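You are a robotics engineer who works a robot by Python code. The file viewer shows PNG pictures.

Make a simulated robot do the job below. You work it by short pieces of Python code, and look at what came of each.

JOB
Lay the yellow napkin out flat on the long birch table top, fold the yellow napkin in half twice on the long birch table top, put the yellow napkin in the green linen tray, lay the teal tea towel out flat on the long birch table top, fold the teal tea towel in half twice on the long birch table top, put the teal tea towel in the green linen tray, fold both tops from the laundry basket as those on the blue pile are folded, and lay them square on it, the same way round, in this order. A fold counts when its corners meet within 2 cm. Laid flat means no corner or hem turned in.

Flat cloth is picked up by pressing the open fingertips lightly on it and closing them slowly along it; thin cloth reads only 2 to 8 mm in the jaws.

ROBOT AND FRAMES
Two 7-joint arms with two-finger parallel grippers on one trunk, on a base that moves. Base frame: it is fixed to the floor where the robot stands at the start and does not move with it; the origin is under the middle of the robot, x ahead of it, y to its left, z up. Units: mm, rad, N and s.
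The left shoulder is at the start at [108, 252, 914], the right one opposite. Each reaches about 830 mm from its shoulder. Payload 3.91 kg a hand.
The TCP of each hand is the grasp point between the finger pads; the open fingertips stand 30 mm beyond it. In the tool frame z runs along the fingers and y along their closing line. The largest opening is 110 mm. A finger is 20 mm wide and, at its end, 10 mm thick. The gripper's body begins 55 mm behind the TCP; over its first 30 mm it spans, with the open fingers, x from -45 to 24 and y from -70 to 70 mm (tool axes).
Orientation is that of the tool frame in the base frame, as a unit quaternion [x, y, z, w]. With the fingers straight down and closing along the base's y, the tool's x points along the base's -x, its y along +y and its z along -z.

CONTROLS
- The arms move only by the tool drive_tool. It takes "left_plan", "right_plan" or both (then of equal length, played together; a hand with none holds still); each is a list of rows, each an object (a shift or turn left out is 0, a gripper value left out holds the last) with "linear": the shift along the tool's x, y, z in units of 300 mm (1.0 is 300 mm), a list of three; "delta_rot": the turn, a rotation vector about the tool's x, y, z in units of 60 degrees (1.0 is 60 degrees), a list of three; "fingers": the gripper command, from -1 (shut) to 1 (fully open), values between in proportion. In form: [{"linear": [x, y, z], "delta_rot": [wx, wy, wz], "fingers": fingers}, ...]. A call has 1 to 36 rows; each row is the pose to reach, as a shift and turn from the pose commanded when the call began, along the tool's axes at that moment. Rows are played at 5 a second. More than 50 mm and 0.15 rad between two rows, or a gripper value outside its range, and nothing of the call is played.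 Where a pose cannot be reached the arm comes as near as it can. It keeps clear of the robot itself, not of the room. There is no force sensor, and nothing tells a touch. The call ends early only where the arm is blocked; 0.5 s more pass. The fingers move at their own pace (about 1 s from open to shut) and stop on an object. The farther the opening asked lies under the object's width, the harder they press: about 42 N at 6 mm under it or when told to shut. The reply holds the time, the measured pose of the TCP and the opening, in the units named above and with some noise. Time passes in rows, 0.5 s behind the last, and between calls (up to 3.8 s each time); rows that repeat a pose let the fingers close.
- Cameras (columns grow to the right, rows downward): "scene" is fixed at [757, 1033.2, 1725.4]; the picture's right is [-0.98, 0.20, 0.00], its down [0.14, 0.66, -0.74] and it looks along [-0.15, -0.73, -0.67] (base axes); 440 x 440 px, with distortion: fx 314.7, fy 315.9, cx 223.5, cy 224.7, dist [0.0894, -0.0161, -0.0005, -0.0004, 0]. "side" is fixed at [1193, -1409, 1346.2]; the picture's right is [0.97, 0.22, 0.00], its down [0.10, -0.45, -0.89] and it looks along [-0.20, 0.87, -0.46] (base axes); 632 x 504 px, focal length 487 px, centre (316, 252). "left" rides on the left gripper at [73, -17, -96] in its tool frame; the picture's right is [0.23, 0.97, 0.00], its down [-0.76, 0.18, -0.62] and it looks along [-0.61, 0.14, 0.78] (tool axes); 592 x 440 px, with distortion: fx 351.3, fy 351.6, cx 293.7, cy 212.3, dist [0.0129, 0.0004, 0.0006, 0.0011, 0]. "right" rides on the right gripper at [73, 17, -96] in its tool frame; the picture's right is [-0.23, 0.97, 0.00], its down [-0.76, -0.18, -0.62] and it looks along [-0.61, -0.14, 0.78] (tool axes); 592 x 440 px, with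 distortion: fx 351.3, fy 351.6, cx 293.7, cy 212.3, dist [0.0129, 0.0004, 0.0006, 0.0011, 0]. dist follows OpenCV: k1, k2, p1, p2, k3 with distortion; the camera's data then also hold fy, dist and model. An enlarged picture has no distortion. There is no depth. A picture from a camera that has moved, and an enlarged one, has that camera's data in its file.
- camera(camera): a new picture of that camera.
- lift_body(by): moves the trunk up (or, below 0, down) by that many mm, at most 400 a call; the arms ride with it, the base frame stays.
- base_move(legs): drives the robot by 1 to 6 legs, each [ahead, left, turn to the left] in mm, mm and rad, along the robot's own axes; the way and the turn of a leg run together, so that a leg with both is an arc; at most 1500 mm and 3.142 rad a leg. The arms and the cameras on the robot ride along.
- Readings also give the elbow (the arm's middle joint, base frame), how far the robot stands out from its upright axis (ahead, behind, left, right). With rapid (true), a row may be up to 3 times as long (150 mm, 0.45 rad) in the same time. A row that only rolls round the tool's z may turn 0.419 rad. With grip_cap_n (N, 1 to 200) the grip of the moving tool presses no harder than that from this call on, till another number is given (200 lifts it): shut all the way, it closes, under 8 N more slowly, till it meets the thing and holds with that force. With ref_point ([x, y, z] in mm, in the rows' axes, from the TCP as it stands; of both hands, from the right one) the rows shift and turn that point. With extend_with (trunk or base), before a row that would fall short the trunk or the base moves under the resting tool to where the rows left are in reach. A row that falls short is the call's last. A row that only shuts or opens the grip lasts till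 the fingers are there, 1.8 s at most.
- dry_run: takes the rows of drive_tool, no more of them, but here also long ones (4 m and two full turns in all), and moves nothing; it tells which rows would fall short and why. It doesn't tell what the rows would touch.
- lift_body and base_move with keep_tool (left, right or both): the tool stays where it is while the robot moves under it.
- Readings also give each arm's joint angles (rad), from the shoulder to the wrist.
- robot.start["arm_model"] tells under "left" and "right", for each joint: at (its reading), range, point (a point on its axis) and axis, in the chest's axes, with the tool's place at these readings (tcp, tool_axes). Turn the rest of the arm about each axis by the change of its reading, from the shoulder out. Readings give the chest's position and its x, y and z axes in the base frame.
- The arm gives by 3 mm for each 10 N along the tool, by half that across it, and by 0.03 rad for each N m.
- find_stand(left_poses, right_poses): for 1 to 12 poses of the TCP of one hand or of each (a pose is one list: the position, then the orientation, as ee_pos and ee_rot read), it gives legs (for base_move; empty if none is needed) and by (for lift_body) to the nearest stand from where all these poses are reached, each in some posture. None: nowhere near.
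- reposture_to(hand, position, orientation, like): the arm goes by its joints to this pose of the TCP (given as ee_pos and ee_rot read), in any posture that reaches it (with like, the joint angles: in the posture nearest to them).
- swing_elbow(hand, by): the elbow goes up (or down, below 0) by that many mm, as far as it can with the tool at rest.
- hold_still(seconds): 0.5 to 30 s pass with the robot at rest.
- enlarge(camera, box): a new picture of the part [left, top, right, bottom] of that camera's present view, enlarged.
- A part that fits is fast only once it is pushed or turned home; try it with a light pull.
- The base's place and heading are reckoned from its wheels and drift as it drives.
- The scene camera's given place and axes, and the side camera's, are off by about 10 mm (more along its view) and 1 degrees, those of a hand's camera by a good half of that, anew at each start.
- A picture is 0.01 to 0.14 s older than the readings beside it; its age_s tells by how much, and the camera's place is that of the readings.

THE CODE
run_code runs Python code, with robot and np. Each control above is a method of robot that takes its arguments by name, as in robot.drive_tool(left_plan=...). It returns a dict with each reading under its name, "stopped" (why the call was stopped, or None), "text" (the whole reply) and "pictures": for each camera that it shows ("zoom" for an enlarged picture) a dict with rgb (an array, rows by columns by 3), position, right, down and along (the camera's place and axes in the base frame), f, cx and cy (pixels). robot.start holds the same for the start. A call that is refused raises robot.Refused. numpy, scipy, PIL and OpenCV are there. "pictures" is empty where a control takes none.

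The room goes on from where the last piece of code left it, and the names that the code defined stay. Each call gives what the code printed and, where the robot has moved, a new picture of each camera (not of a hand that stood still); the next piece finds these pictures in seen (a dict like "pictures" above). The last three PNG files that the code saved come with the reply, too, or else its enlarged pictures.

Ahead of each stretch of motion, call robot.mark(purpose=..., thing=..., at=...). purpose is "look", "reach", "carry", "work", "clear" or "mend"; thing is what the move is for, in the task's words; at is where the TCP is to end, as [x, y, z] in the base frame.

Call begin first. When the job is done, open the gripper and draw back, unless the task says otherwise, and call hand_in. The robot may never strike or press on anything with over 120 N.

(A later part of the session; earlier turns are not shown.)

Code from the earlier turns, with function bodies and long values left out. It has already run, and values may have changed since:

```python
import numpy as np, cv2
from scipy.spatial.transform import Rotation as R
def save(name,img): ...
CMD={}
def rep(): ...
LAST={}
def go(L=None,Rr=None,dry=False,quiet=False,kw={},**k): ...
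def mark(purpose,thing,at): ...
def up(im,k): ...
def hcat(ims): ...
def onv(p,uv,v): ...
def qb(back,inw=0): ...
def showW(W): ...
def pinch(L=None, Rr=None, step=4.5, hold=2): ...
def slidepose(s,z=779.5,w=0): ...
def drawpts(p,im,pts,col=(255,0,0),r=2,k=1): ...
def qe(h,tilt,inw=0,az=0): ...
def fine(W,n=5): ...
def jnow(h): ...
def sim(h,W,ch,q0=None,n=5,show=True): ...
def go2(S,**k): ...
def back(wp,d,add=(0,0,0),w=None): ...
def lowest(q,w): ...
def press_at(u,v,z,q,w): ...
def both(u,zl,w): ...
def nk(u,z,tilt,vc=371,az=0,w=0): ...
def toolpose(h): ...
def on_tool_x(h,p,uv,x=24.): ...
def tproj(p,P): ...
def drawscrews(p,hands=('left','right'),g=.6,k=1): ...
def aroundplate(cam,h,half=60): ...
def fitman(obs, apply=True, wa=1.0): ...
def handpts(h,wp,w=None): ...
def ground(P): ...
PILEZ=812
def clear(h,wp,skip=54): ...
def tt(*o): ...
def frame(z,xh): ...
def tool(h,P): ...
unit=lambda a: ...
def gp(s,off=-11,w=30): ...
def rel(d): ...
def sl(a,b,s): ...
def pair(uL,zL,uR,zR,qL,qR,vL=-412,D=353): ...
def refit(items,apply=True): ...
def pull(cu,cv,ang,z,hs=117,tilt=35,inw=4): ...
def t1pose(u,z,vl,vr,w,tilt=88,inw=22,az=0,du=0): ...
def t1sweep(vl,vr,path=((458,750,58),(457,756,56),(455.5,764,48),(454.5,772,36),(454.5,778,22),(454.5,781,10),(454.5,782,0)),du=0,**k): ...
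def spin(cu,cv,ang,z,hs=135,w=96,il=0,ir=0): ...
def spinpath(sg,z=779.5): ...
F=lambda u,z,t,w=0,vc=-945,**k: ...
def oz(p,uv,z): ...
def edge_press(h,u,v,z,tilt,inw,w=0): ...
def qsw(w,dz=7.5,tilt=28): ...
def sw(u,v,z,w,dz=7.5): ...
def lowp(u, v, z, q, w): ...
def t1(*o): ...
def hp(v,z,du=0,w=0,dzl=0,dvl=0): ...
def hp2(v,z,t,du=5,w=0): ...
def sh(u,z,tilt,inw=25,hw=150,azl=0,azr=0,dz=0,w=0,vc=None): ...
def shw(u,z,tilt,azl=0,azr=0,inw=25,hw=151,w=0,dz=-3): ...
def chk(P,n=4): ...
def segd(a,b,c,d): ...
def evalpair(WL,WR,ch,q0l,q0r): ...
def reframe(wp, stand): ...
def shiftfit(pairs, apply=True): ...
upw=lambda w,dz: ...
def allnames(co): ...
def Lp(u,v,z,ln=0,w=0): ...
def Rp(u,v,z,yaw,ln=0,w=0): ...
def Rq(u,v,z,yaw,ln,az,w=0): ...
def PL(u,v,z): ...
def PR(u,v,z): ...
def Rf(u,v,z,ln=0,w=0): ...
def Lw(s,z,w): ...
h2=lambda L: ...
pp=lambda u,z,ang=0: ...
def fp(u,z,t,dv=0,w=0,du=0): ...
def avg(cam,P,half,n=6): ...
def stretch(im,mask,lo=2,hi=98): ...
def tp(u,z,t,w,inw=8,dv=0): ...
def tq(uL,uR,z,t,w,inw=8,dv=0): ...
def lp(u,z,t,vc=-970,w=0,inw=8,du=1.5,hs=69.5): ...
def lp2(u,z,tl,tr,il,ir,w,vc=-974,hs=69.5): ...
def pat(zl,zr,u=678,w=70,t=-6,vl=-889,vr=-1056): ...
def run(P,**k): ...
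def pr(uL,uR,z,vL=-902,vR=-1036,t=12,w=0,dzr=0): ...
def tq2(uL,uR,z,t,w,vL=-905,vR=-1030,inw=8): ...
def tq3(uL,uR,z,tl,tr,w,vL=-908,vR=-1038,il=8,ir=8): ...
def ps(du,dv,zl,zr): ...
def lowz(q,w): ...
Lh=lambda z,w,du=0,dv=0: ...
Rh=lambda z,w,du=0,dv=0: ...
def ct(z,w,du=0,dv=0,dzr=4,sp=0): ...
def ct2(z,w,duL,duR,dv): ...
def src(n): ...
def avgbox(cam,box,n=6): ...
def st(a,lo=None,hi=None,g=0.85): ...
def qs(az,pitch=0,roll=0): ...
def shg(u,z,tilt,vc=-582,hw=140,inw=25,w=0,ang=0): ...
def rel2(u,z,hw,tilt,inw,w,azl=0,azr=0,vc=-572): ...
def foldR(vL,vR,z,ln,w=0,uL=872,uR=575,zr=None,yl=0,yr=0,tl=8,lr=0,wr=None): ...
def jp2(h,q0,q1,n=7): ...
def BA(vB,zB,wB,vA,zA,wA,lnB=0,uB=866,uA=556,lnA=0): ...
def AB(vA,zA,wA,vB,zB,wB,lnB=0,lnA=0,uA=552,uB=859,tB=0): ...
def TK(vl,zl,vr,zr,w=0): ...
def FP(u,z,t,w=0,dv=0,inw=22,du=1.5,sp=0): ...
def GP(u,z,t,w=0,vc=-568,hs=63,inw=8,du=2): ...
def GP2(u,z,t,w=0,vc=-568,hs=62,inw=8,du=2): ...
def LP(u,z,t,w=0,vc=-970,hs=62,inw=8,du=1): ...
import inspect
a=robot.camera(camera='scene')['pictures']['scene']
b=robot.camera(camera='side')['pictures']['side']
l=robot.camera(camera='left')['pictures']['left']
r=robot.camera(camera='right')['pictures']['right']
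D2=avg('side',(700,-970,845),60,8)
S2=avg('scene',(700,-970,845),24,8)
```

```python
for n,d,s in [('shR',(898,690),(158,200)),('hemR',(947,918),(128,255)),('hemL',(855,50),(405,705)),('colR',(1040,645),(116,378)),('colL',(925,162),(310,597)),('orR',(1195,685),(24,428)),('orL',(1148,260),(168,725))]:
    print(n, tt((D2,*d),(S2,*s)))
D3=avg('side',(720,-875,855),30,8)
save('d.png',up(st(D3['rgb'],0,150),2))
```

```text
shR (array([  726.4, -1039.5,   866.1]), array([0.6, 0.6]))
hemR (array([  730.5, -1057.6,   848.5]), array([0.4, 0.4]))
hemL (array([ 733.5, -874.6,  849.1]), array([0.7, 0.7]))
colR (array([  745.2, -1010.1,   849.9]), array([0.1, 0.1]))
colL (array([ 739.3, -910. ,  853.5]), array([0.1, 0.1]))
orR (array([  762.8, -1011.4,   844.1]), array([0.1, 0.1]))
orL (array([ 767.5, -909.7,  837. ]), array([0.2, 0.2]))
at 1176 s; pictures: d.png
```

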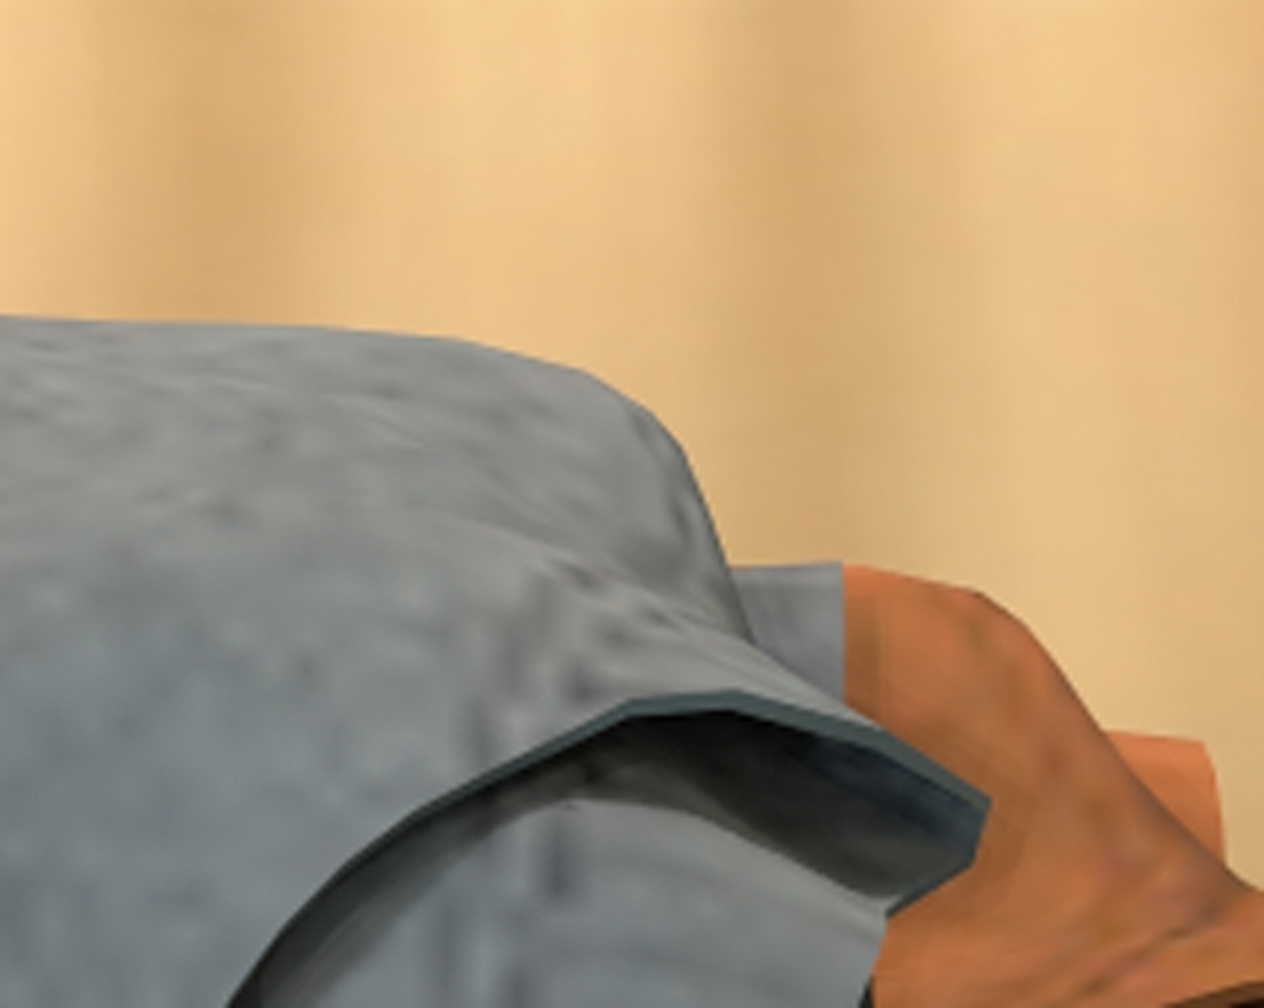

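```python
print('PILEZ',PILEZ)
def px2(p): return (p[0]/2,p[1]/2)
for p in [(600,460),(700,492),(770,530),(830,550)]:
    print('D ridge',p,[np.round(onv(D2,px2(p),v),1) for v in (-1005,-1015,-1025)])
for p in [(175,188),(250,165),(320,153),(400,140)]:
    print('S ridge',p,[np.round(onv(S2,px2(p),v),1) for v in (-1020,-1030,-1040)])
for p in [(500,712),(700,700),(800,694)]:
    print('D edge top',p,[np.round(onv(D2,px2(p),v),1) for v in (-1040,-1045)])
for p in [(200,322),(450,338),(590,375),(660,420)]:
    print('D3 left ridge',p,[np.round(onv(D3,px2(p),v),1) for v in (-895,-885,-875)])
for p in [(440,435),(520,400),(620,362),(720,322)]:
    print('S left ridge',p,[np.round(onv(S2,px2(p),v),1) for v in (-915,-905,-895)])
print('shL',tt((D3,650,410),(S2,500,625)), tt((D3,680,450),(S2,500,625)))
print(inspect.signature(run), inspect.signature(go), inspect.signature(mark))
```

```text
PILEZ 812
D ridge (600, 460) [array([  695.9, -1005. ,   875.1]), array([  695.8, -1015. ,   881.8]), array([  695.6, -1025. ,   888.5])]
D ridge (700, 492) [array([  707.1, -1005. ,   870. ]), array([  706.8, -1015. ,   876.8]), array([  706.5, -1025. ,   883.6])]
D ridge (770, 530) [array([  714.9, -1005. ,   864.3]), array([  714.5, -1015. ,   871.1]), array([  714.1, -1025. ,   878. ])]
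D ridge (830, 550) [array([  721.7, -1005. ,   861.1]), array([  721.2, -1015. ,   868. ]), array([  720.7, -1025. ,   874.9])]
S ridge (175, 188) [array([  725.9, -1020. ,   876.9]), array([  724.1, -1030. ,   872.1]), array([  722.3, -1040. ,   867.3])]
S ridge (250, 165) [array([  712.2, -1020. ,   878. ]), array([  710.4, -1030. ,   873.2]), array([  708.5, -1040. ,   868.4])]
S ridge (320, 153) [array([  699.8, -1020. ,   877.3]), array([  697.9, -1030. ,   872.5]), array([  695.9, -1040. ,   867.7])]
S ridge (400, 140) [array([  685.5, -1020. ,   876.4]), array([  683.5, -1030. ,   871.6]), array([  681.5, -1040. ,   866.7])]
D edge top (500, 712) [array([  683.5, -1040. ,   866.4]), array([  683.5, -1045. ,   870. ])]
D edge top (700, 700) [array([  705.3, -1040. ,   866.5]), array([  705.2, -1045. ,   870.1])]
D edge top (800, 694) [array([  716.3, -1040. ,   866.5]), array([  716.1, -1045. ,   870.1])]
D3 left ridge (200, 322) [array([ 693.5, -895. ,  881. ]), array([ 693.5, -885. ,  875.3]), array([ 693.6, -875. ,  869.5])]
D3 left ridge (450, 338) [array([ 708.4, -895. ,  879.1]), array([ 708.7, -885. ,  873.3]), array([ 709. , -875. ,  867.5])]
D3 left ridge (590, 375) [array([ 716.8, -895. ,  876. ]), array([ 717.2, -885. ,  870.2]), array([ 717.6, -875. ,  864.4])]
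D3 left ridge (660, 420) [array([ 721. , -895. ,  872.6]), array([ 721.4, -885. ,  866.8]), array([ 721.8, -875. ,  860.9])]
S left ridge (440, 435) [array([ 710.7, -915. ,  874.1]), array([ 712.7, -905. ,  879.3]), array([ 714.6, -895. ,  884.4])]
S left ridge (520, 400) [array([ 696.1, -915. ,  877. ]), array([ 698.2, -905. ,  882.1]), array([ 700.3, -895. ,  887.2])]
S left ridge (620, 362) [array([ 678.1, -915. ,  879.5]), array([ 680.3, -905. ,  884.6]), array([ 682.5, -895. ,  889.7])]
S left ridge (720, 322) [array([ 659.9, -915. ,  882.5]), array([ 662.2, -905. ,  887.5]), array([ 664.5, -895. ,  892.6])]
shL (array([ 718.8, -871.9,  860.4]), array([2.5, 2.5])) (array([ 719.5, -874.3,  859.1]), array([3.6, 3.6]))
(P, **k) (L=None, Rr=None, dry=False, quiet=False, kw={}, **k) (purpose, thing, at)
at 1176 s; pictures: none, as the robot has not moved
```

```python
ql=qe('l',8,12); qr=qe('r',8,12)
P=[(((630,-897,915),ql,20),((632,-1028,914),qr,20)),
   (((695,-893,895),ql,3),((700,-1024,893),qr,3)),
   (((703,-893,878),ql,3),((709,-1023,876),qr,3)),
   (((703,-893,868),ql,3),((709,-1023,866),qr,3))]
print(chk(P))
```

```text
[('left', 52.3, (75.7, array([ 683., -908.,  888.]))), ('right', 50.3, (73.7, array([  689., -1038.,   886.])))]
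at 1176 s; pictures: none, as the robot has not moved
```

```python
mark('reach','grey top',(709,-1023,866))
run(P[:3],v=30,vr=0.1)
run(P[3:],v=6,vr=0.1)
D4=avg('side',(700,-970,845),60,6)
S4=avg('scene',(700,-970,845),24,6)
save('d.png',up(st(D4['rgb'],0,150),2))
save('s.png',up(st(S4['rgb'],0,200),2))
```

```text
dry 36 rows: every row is in reach
l tip [ 694.9 -896.9  877.3] err [-10.5  -3.2  -1. ] 0.124 w 2.5 j [ 1.6   0.11 -1.45  1.45  0.97 -1.73  2.77] el [ 542. -648. 1088.]
r tip [  715.1 -1024.2   877.8] err [ 7.9 -1.8  1.8] 0.075 w 2.9 j [ 1.83  0.59 -1.73  1.61  1.53 -1.12 -0.52] el [  521. -1315.  1159.]
dry 2 rows: every row is in reach
l tip [ 695.6 -897.4  866.3] err [-9.8 -3.7 -2. ] 0.126 w 2.5 j [ 1.58  0.1  -1.46  1.44  0.95 -1.71  2.77] el [ 542. -647. 1077.]
r tip [  713.9 -1024.6   867.8] err [ 6.7 -2.2  1.8] 0.075 w 2.9 j [ 1.81  0.58 -1.74  1.6   1.52 -1.11 -0.53] el [  522. -1315.  1152.]
at 1185 s; pictures: scene, right, left, side, d.png, s.png
```

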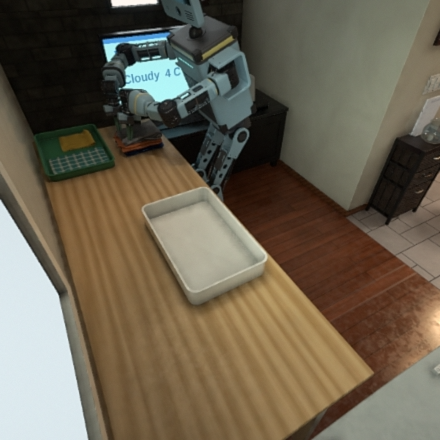

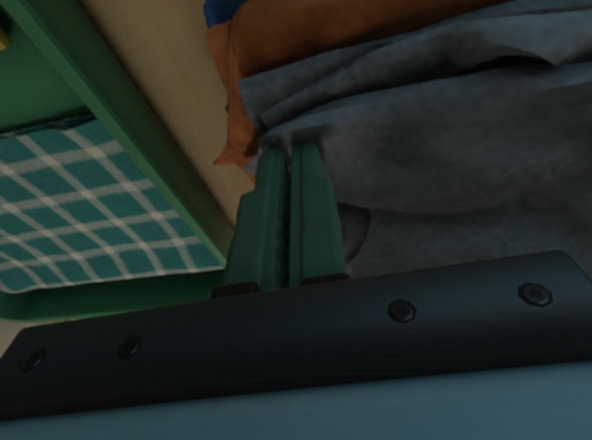

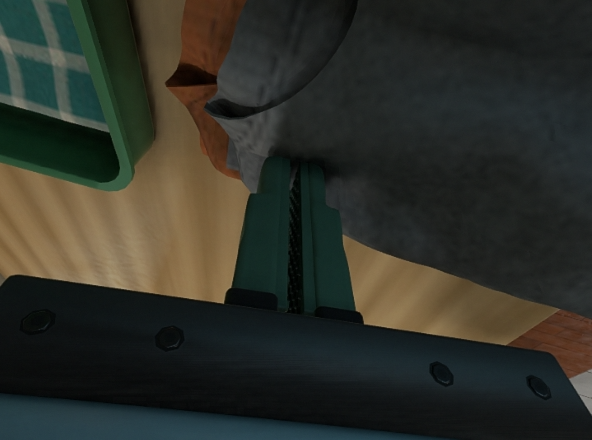

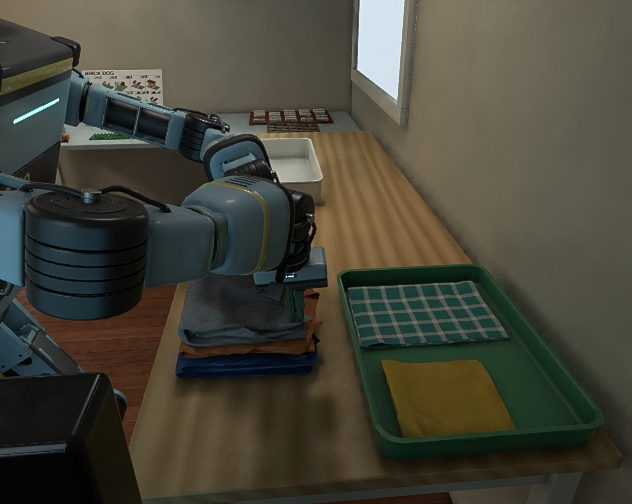

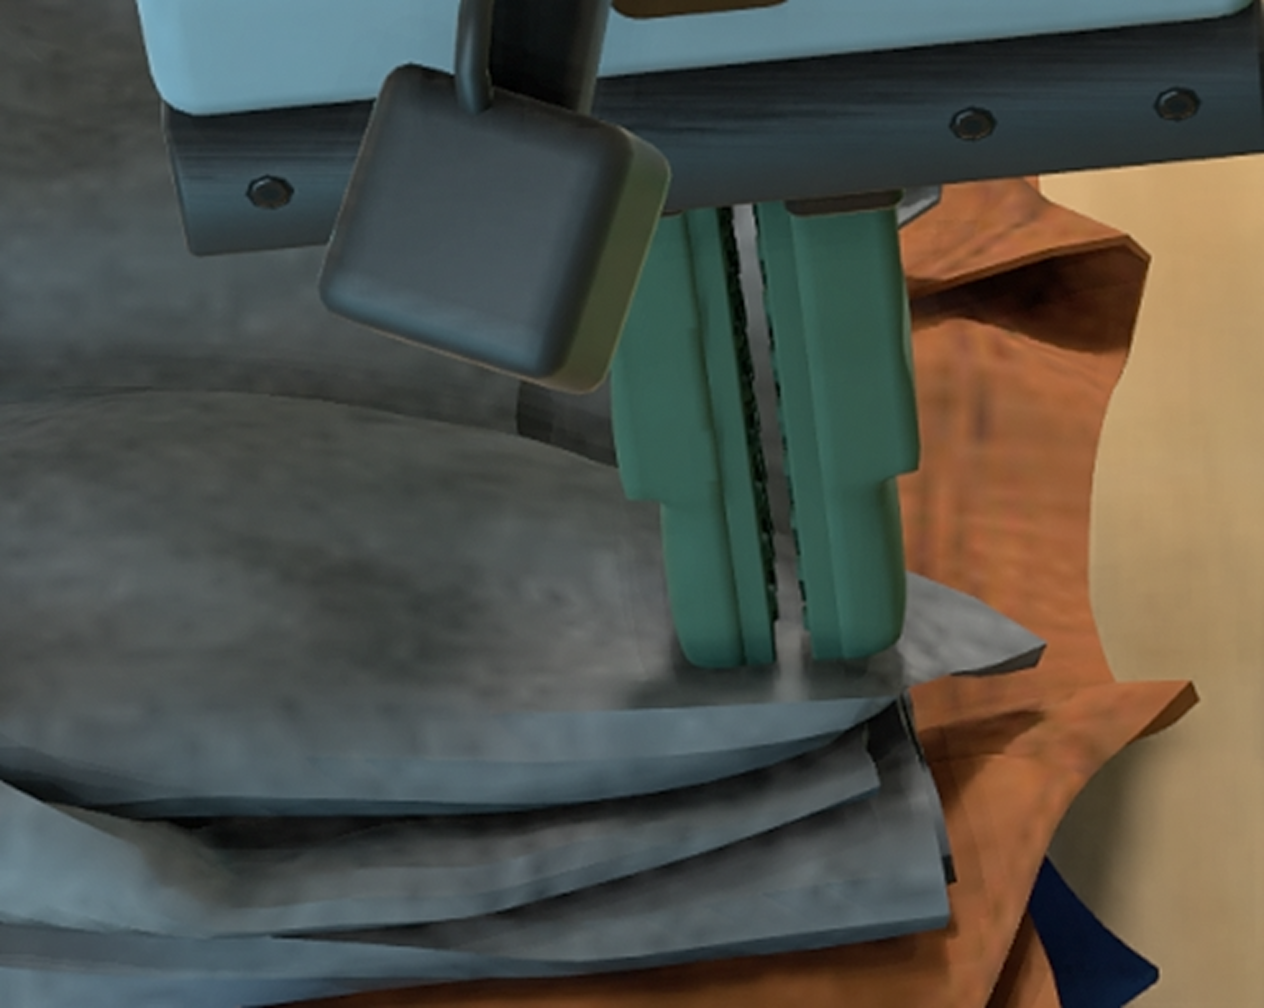

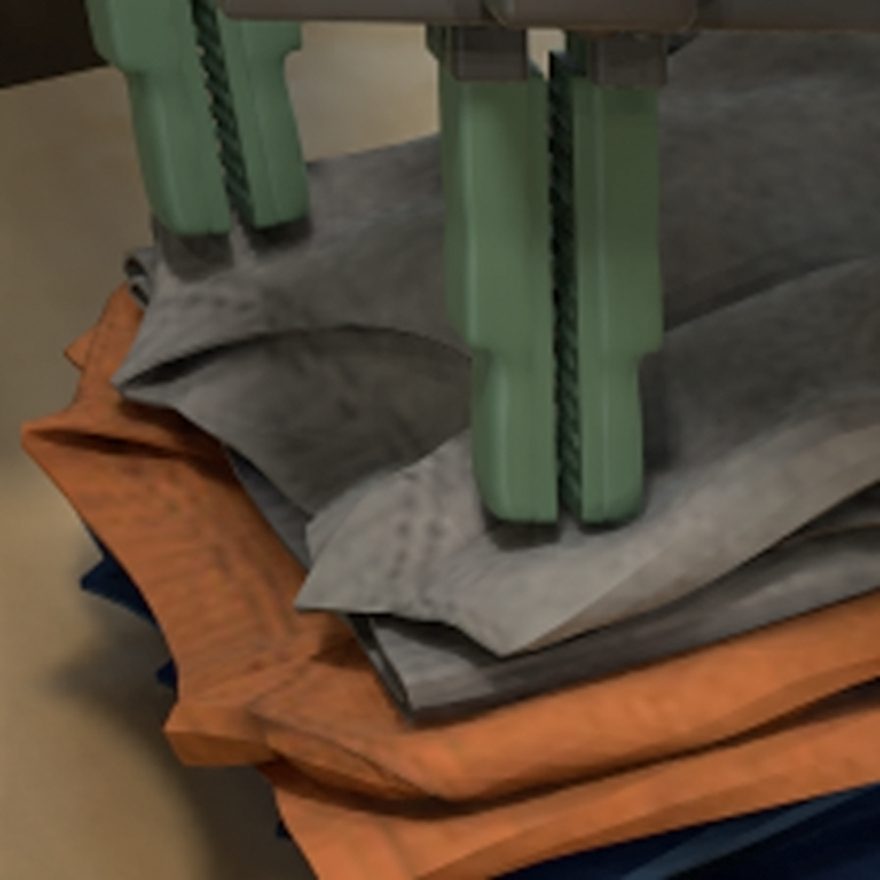

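```python
print(np.round(qe('l',8,12).as_matrix(),2) if hasattr(qe('l',8,12),'as_matrix') else qe('l',8,12))
print(np.round(qe('left',8,12).as_matrix(),2) if hasattr(qe('left',8,12),'as_matrix') else qe('left',8,12))
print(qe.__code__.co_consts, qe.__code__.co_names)
S5=avg('scene',(690,-960,990),55,4)
D5=avg('side',(690,-960,990),150,4)
save('d.png',up(st(D5['rgb'],0,150),2))
save('s.png',up(st(S5['rgb'],0,170),2))
print(LAST['text'][:1500] if isinstance(LAST,dict) and 'text' in LAST else type(LAST))
print(CMD)
```

```text
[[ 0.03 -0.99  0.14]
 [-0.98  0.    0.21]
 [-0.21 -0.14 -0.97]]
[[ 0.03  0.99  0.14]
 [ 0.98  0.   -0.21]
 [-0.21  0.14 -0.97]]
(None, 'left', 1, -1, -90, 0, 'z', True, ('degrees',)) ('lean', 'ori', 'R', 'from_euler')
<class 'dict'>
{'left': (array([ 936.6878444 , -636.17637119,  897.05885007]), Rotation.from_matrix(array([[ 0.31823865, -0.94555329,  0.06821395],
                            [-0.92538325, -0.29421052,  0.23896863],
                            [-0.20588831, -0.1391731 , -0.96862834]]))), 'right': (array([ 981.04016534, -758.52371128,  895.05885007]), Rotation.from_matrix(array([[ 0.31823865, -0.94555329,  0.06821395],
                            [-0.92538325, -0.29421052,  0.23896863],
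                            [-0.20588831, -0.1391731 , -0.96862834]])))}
at 1185 s; pictures: d.png, s.png
```

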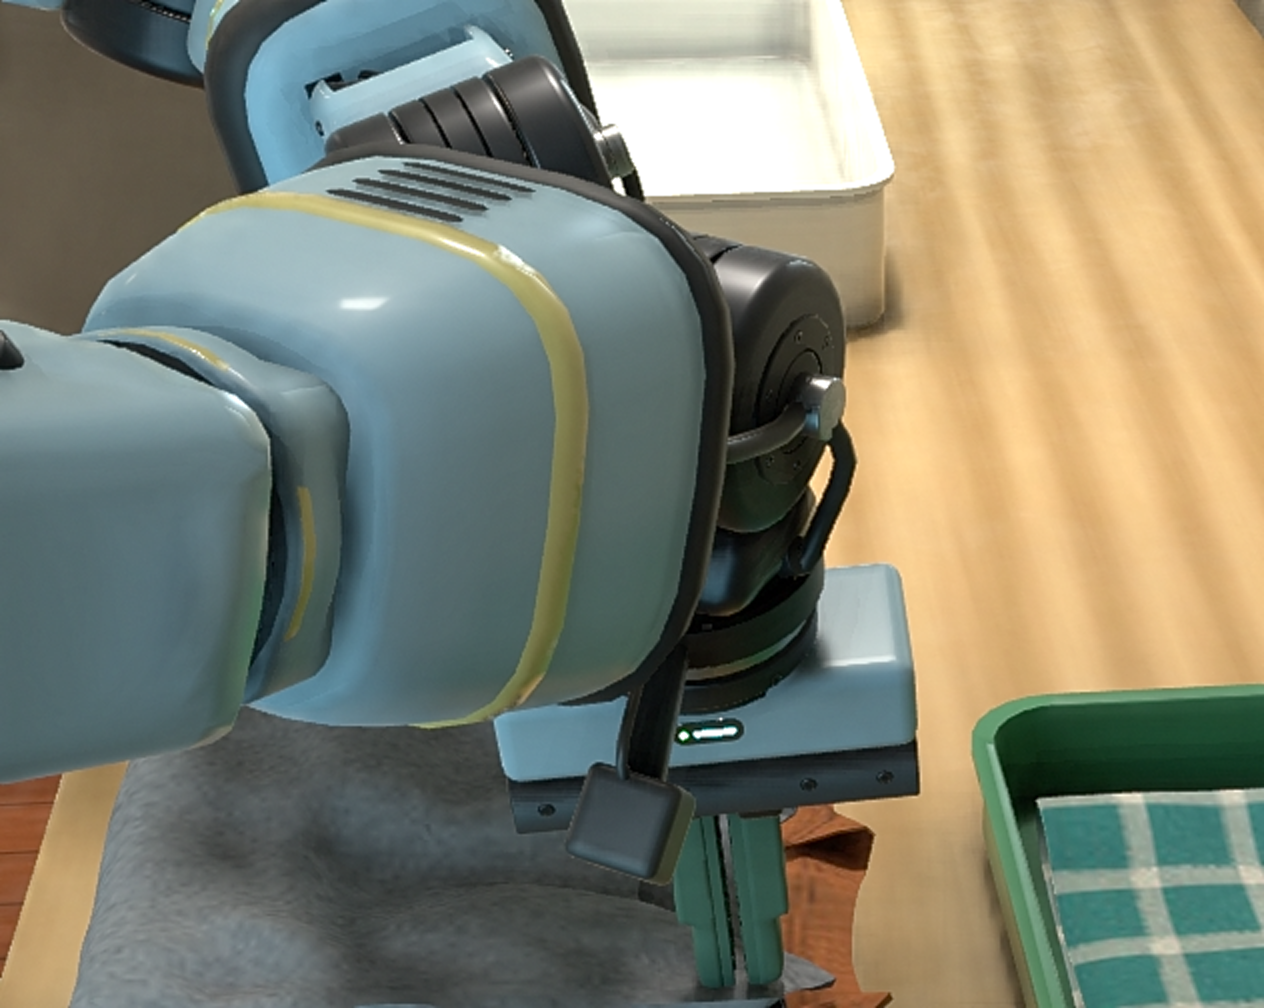

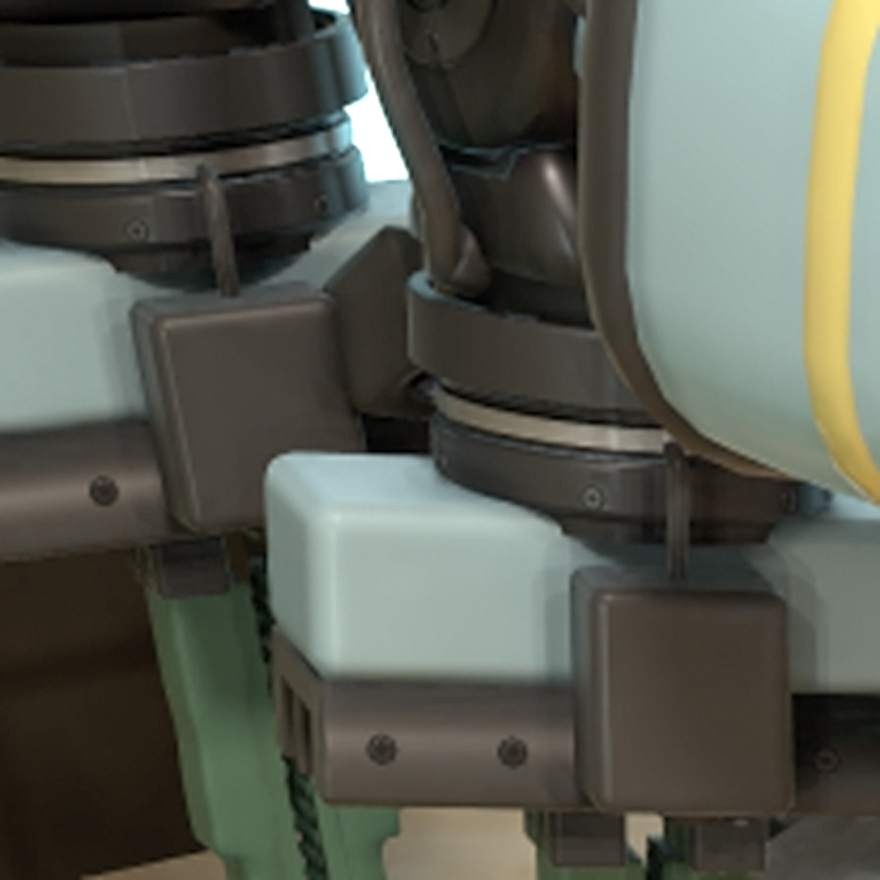

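```python
qR=qe('right',8,12)
qL1=qe('right',8,6)
qL2=R.from_euler('z',35,degrees=True)*qe('right',8,0)
qL2b=R.from_euler('z',-35,degrees=True)*qe('right',8,0)
P=[(((686,-884,882),qR,3),((712,-1025,876),qR,3)),
   (((665,-845,915),qL1,20),((712,-1025,876),qR,3)),
   (((610,-740,980),qL1,60),((712,-1025,876),qR,3))]
print(chk(P))
print(robot.start['arm_model']['left'].keys() if isinstance(robot.start['arm_model']['left'],dict) else '')
try:
    print([j['range'] for j in robot.start['arm_model']['left']['joints']])
except Exception as e: print(e)
mark('mend','grey top',(610,-740,980))
run(P[:1],v=10,vr=0.1)
run(P[1:],v=35,vr=0.1,vw=20)
D4=avg('side',(700,-970,845),60,6)
S4=avg('scene',(700,-970,845),24,6)
save('d.png',up(st(D4['rgb'],0,150),2))
save('s.png',up(st(S4['rgb'],0,200),2))
```

```text
[('left', 55.3, (78.3, array([ 676., -904.,  890.]))), ('right', 53.2, (77.0, array([  690., -1038.,   889.])))]
dict_keys(['at', 'range', 'point', 'axis', 'slides', 'tcp', 'tool_axes'])
'joints'
dry 4 rows: every row is in reach
l tip [ 680.8 -889.2  880.5] err [-6.5 -5.6 -1.9] 0.077 w 2.5 j [ 1.59  0.11 -1.44  1.49  0.98 -1.8   2.82] el [ 541. -646. 1083.]
r tip [  714.2 -1022.9   877.9] err [3.1 2.3 2. ] 0.042 w 2.9 j [ 1.84  0.58 -1.74  1.64  1.48 -1.13 -0.49] el [  522. -1318.  1159.]
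dry 7 rows: every row is in reach
l tip [ 609.6 -740.3  977.8] err [-0.4 -0.2 -2.1] 0.004 w 60.3 j [ 1.69  0.67 -1.28  2.11  1.31 -1.85  2.93] el [ 498. -473. 1134.]
r tip [  711.  -1024.9   875.5] err [-1.   0.1 -0.6] 0.003 w 2.9 j [ 1.83  0.61 -1.75  1.68  1.43 -1.1  -0.48] el [  518. -1324.  1156.]
at 1188 s; pictures: scene, right, left, side, d.png, s.png
```

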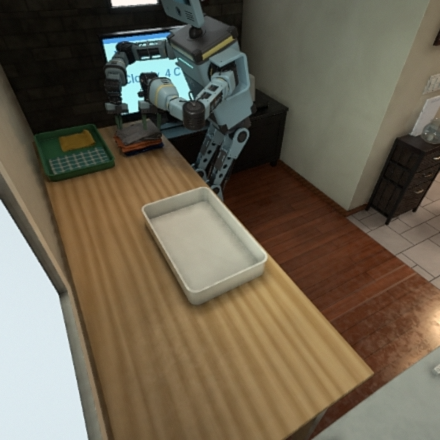

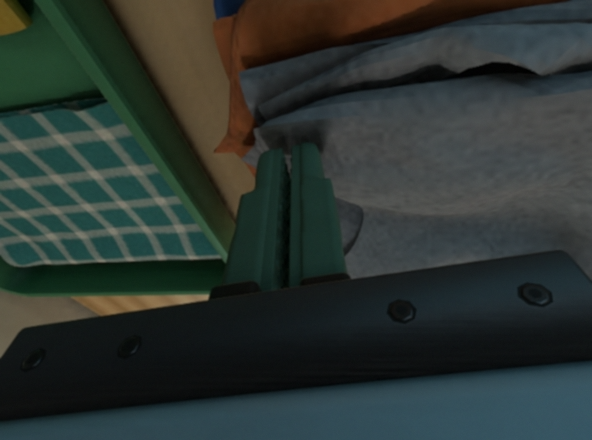

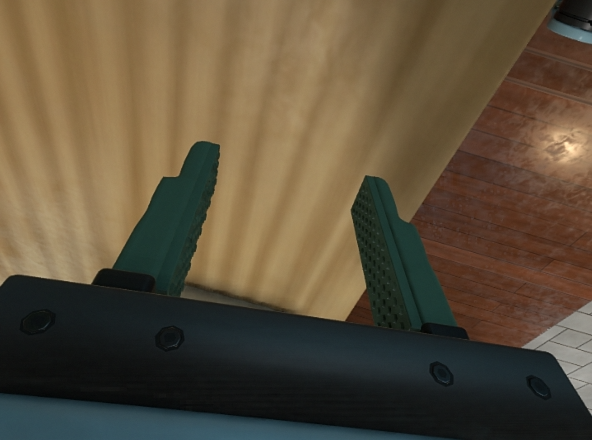

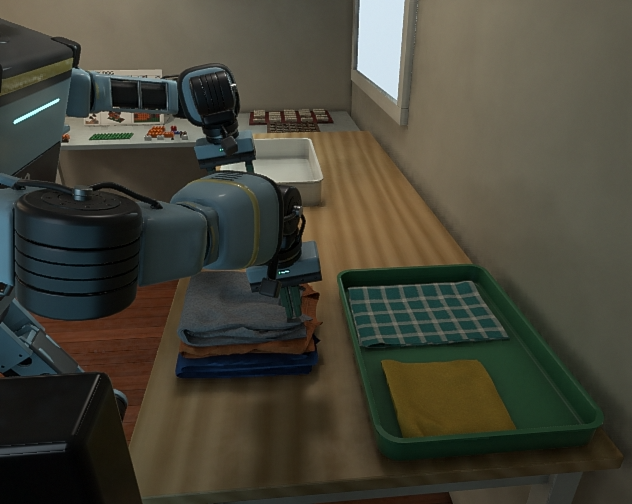

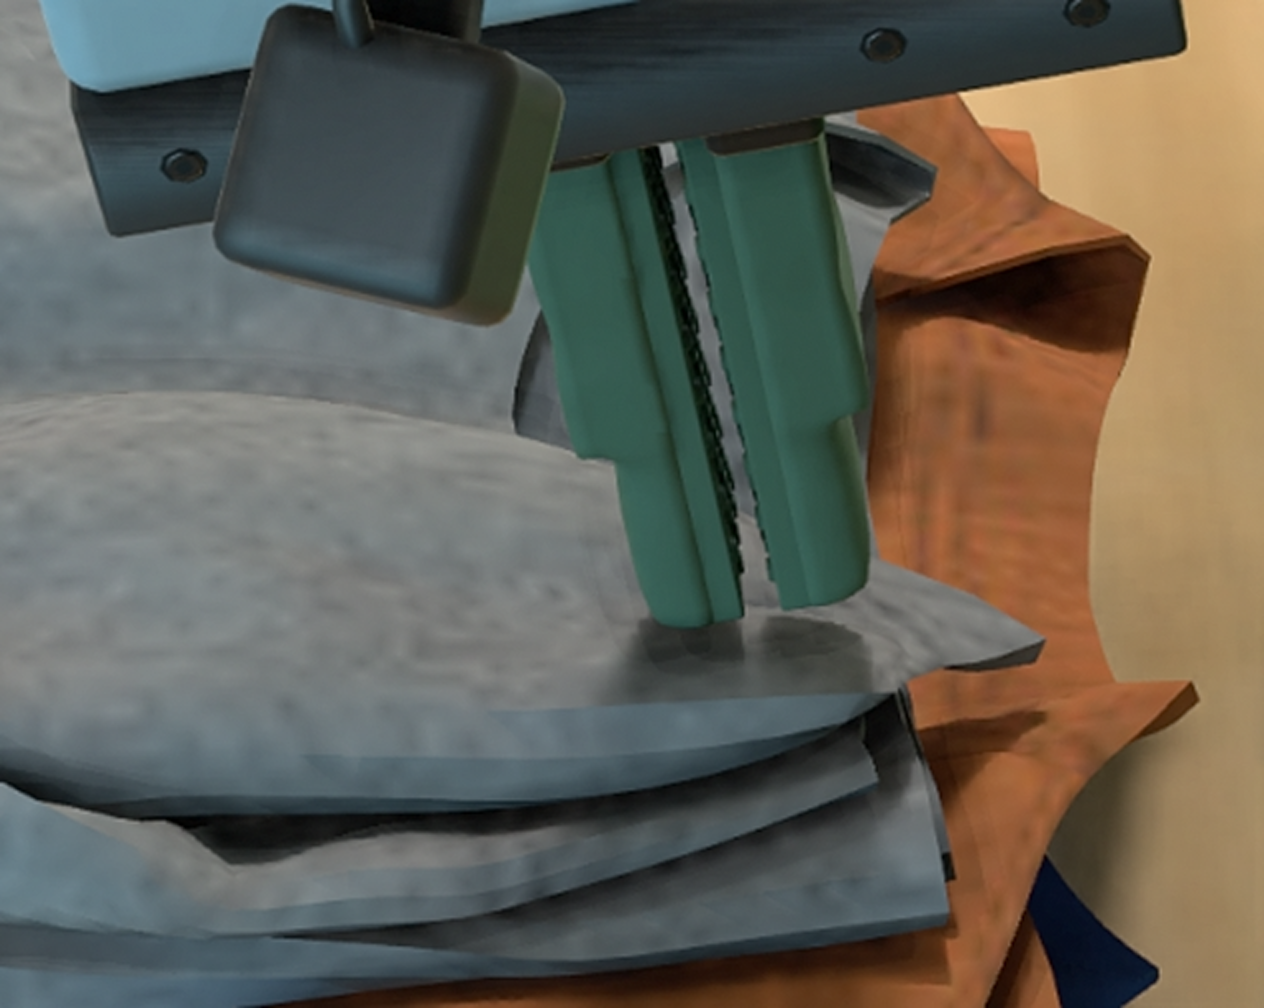

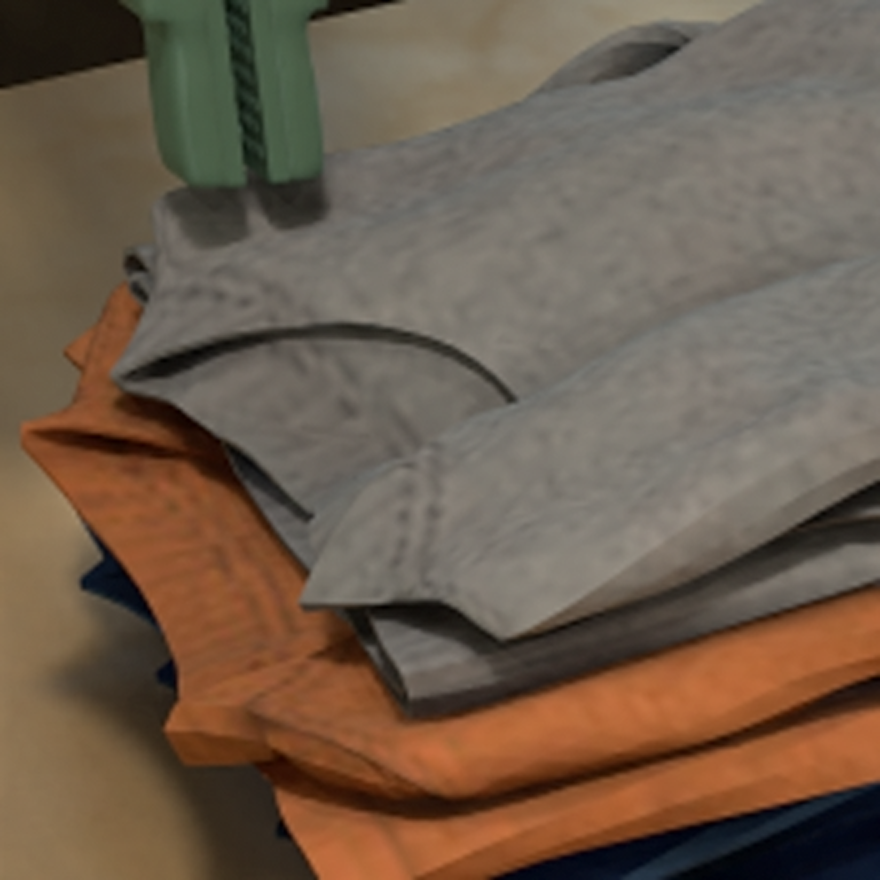

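```python
qR2=qe('right',5,8)
P=[(None,((711,-1023,862.5),qR2,3)),(None,((713,-1030,862.5),qR2,3))]
print(chk(P))
mark('work','grey top',(713,-1030,862))
run(P,v=3.5,vr=0.05)
D4=avg('side',(700,-970,845),60,6)
S4=avg('scene',(700,-970,845),24,6)
save('d.png',up(st(D4['rgb'],0,150),2))
save('s.png',up(st(S4['rgb'],0,200),2))
```

```text
Traceback (most recent call last):
  File "code553", line 3, in <module>
    print(chk(P))
          ~~~^^^
  File "code340", line 4, in chk
    W=[(ctip(h),toolpose(h)[1],P[0][k][2])]+[p[k] for p in P]; best=(999,None); bf=999
                               ~~~~~~~^^^
TypeError: 'NoneType' object is not subscriptable
at 1188 s; pictures: none, as the robot has not moved
```

```python
print(np.round(qR2.as_matrix(),2), np.round(toolpose('right')[1].as_matrix(),2))
assert (qR2*toolpose('right')[1].inv()).magnitude()<0.15
mark('work','grey top',(713,-1030,862))
run(P,v=3.5,vr=0.05)
D4=avg('side',(700,-970,845),60,6)
S4=avg('scene',(700,-970,845),24,6)
save('d.png',up(st(D4['rgb'],0,150),2))
save('s.png',up(st(S4['rgb'],0,200),2))
```

```text
[[ 0.01 -1.    0.09]
 [-0.99  0.    0.14]
 [-0.14 -0.09 -0.99]] [[ 0.03 -0.99  0.14]
 [-0.98  0.    0.21]
 [-0.21 -0.14 -0.97]]
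dry 7 rows: every row is in reach
l tip [ 609.6 -740.7  977.7] err [-0.3 -0.6 -2.2] 0.004 w 60.3 j [ 1.69  0.67 -1.29  2.11  1.31 -1.85  2.93] el [ 495. -471. 1135.]
r tip [  713.1 -1028.7   860.9] err [ 0.1  1.4 -1.6] 0.003 w 2.9 j [ 1.84  0.55 -1.78  1.6   1.47 -1.15 -0.49] el [  526. -1305.  1157.]
at 1190 s; pictures: scene, right, side, d.png, s.png
```

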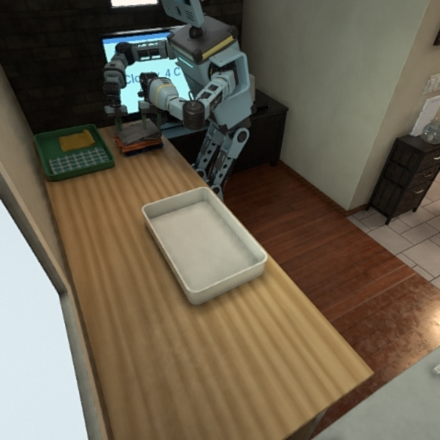

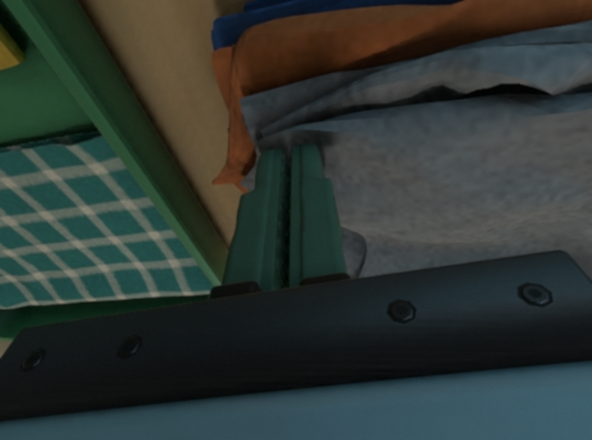

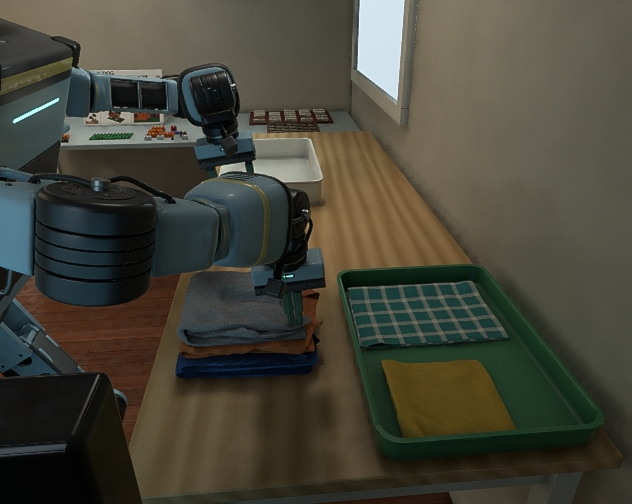

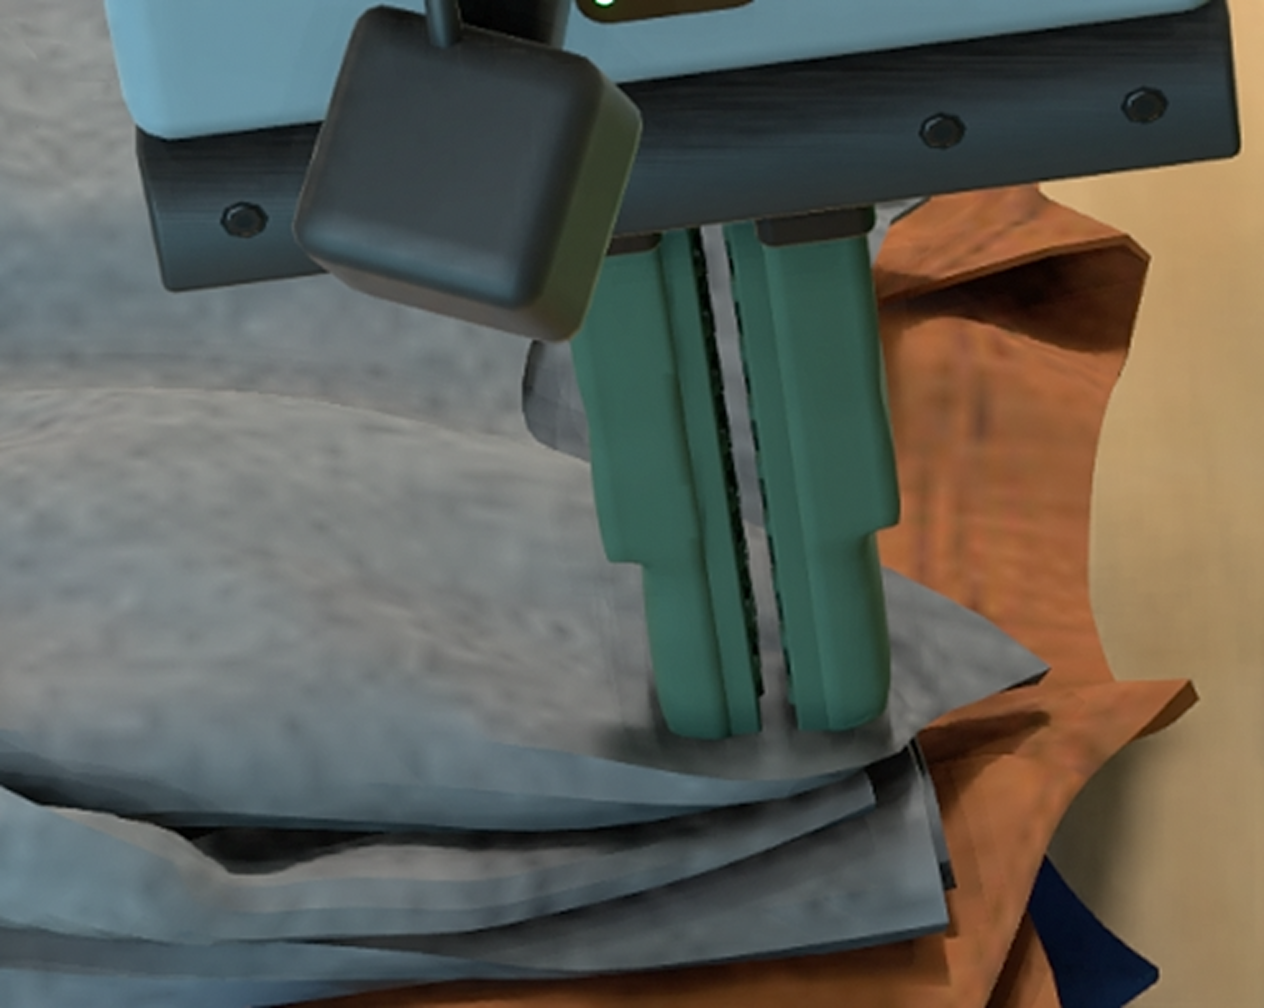

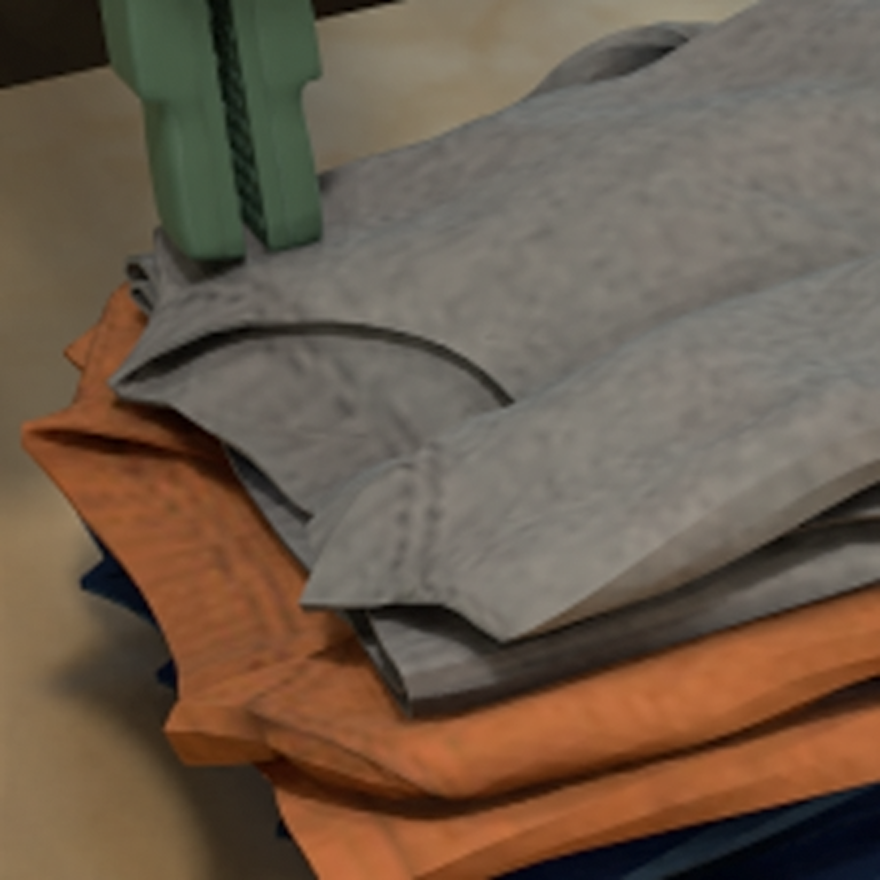

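```python
print('shR',tt((D4,905,748),(S4,158,232)),'colR',tt((D4,1050,668),(S4,111,384)),'hemR',tt((D4,946,922),(S4,129,262)))
P=[(None,((713,-1030,860),qR2,3)),(None,((715.5,-1037,860),qR2,3))]
mark('work','grey top',(715,-1037,860))
run(P,v=2.5,vr=0.05)
D4=avg('side',(700,-970,845),60,6)
S4=avg('scene',(700,-970,845),24,6)
save('d.png',up(st(D4['rgb'],0,150),2))
save('s.png',up(st(S4['rgb'],0,200),2))
```

```text
shR (array([  727.2, -1041.2,   859.5]), array([0.4, 0.4])) colR (array([  746.1, -1012. ,   848.1]), array([0., 0.])) hemR (array([  730.5, -1057. ,   847.5]), array([0.2, 0.2]))
dry 5 rows: every row is in reach
l tip [ 609.7 -740.6  977.8] err [-0.3 -0.5 -2.1] 0.004 w 60.3 j [ 1.69  0.67 -1.29  2.11  1.31 -1.85  2.93] el [ 495. -471. 1135.]
r tip [  715.2 -1035.4   859.3] err [-0.3  1.7 -0.7] 0.003 w 2.9 j [ 1.83  0.56 -1.78  1.6   1.47 -1.15 -0.51] el [  524. -1310.  1157.]
at 1192 s; pictures: scene, right, side, d.png, s.png
```

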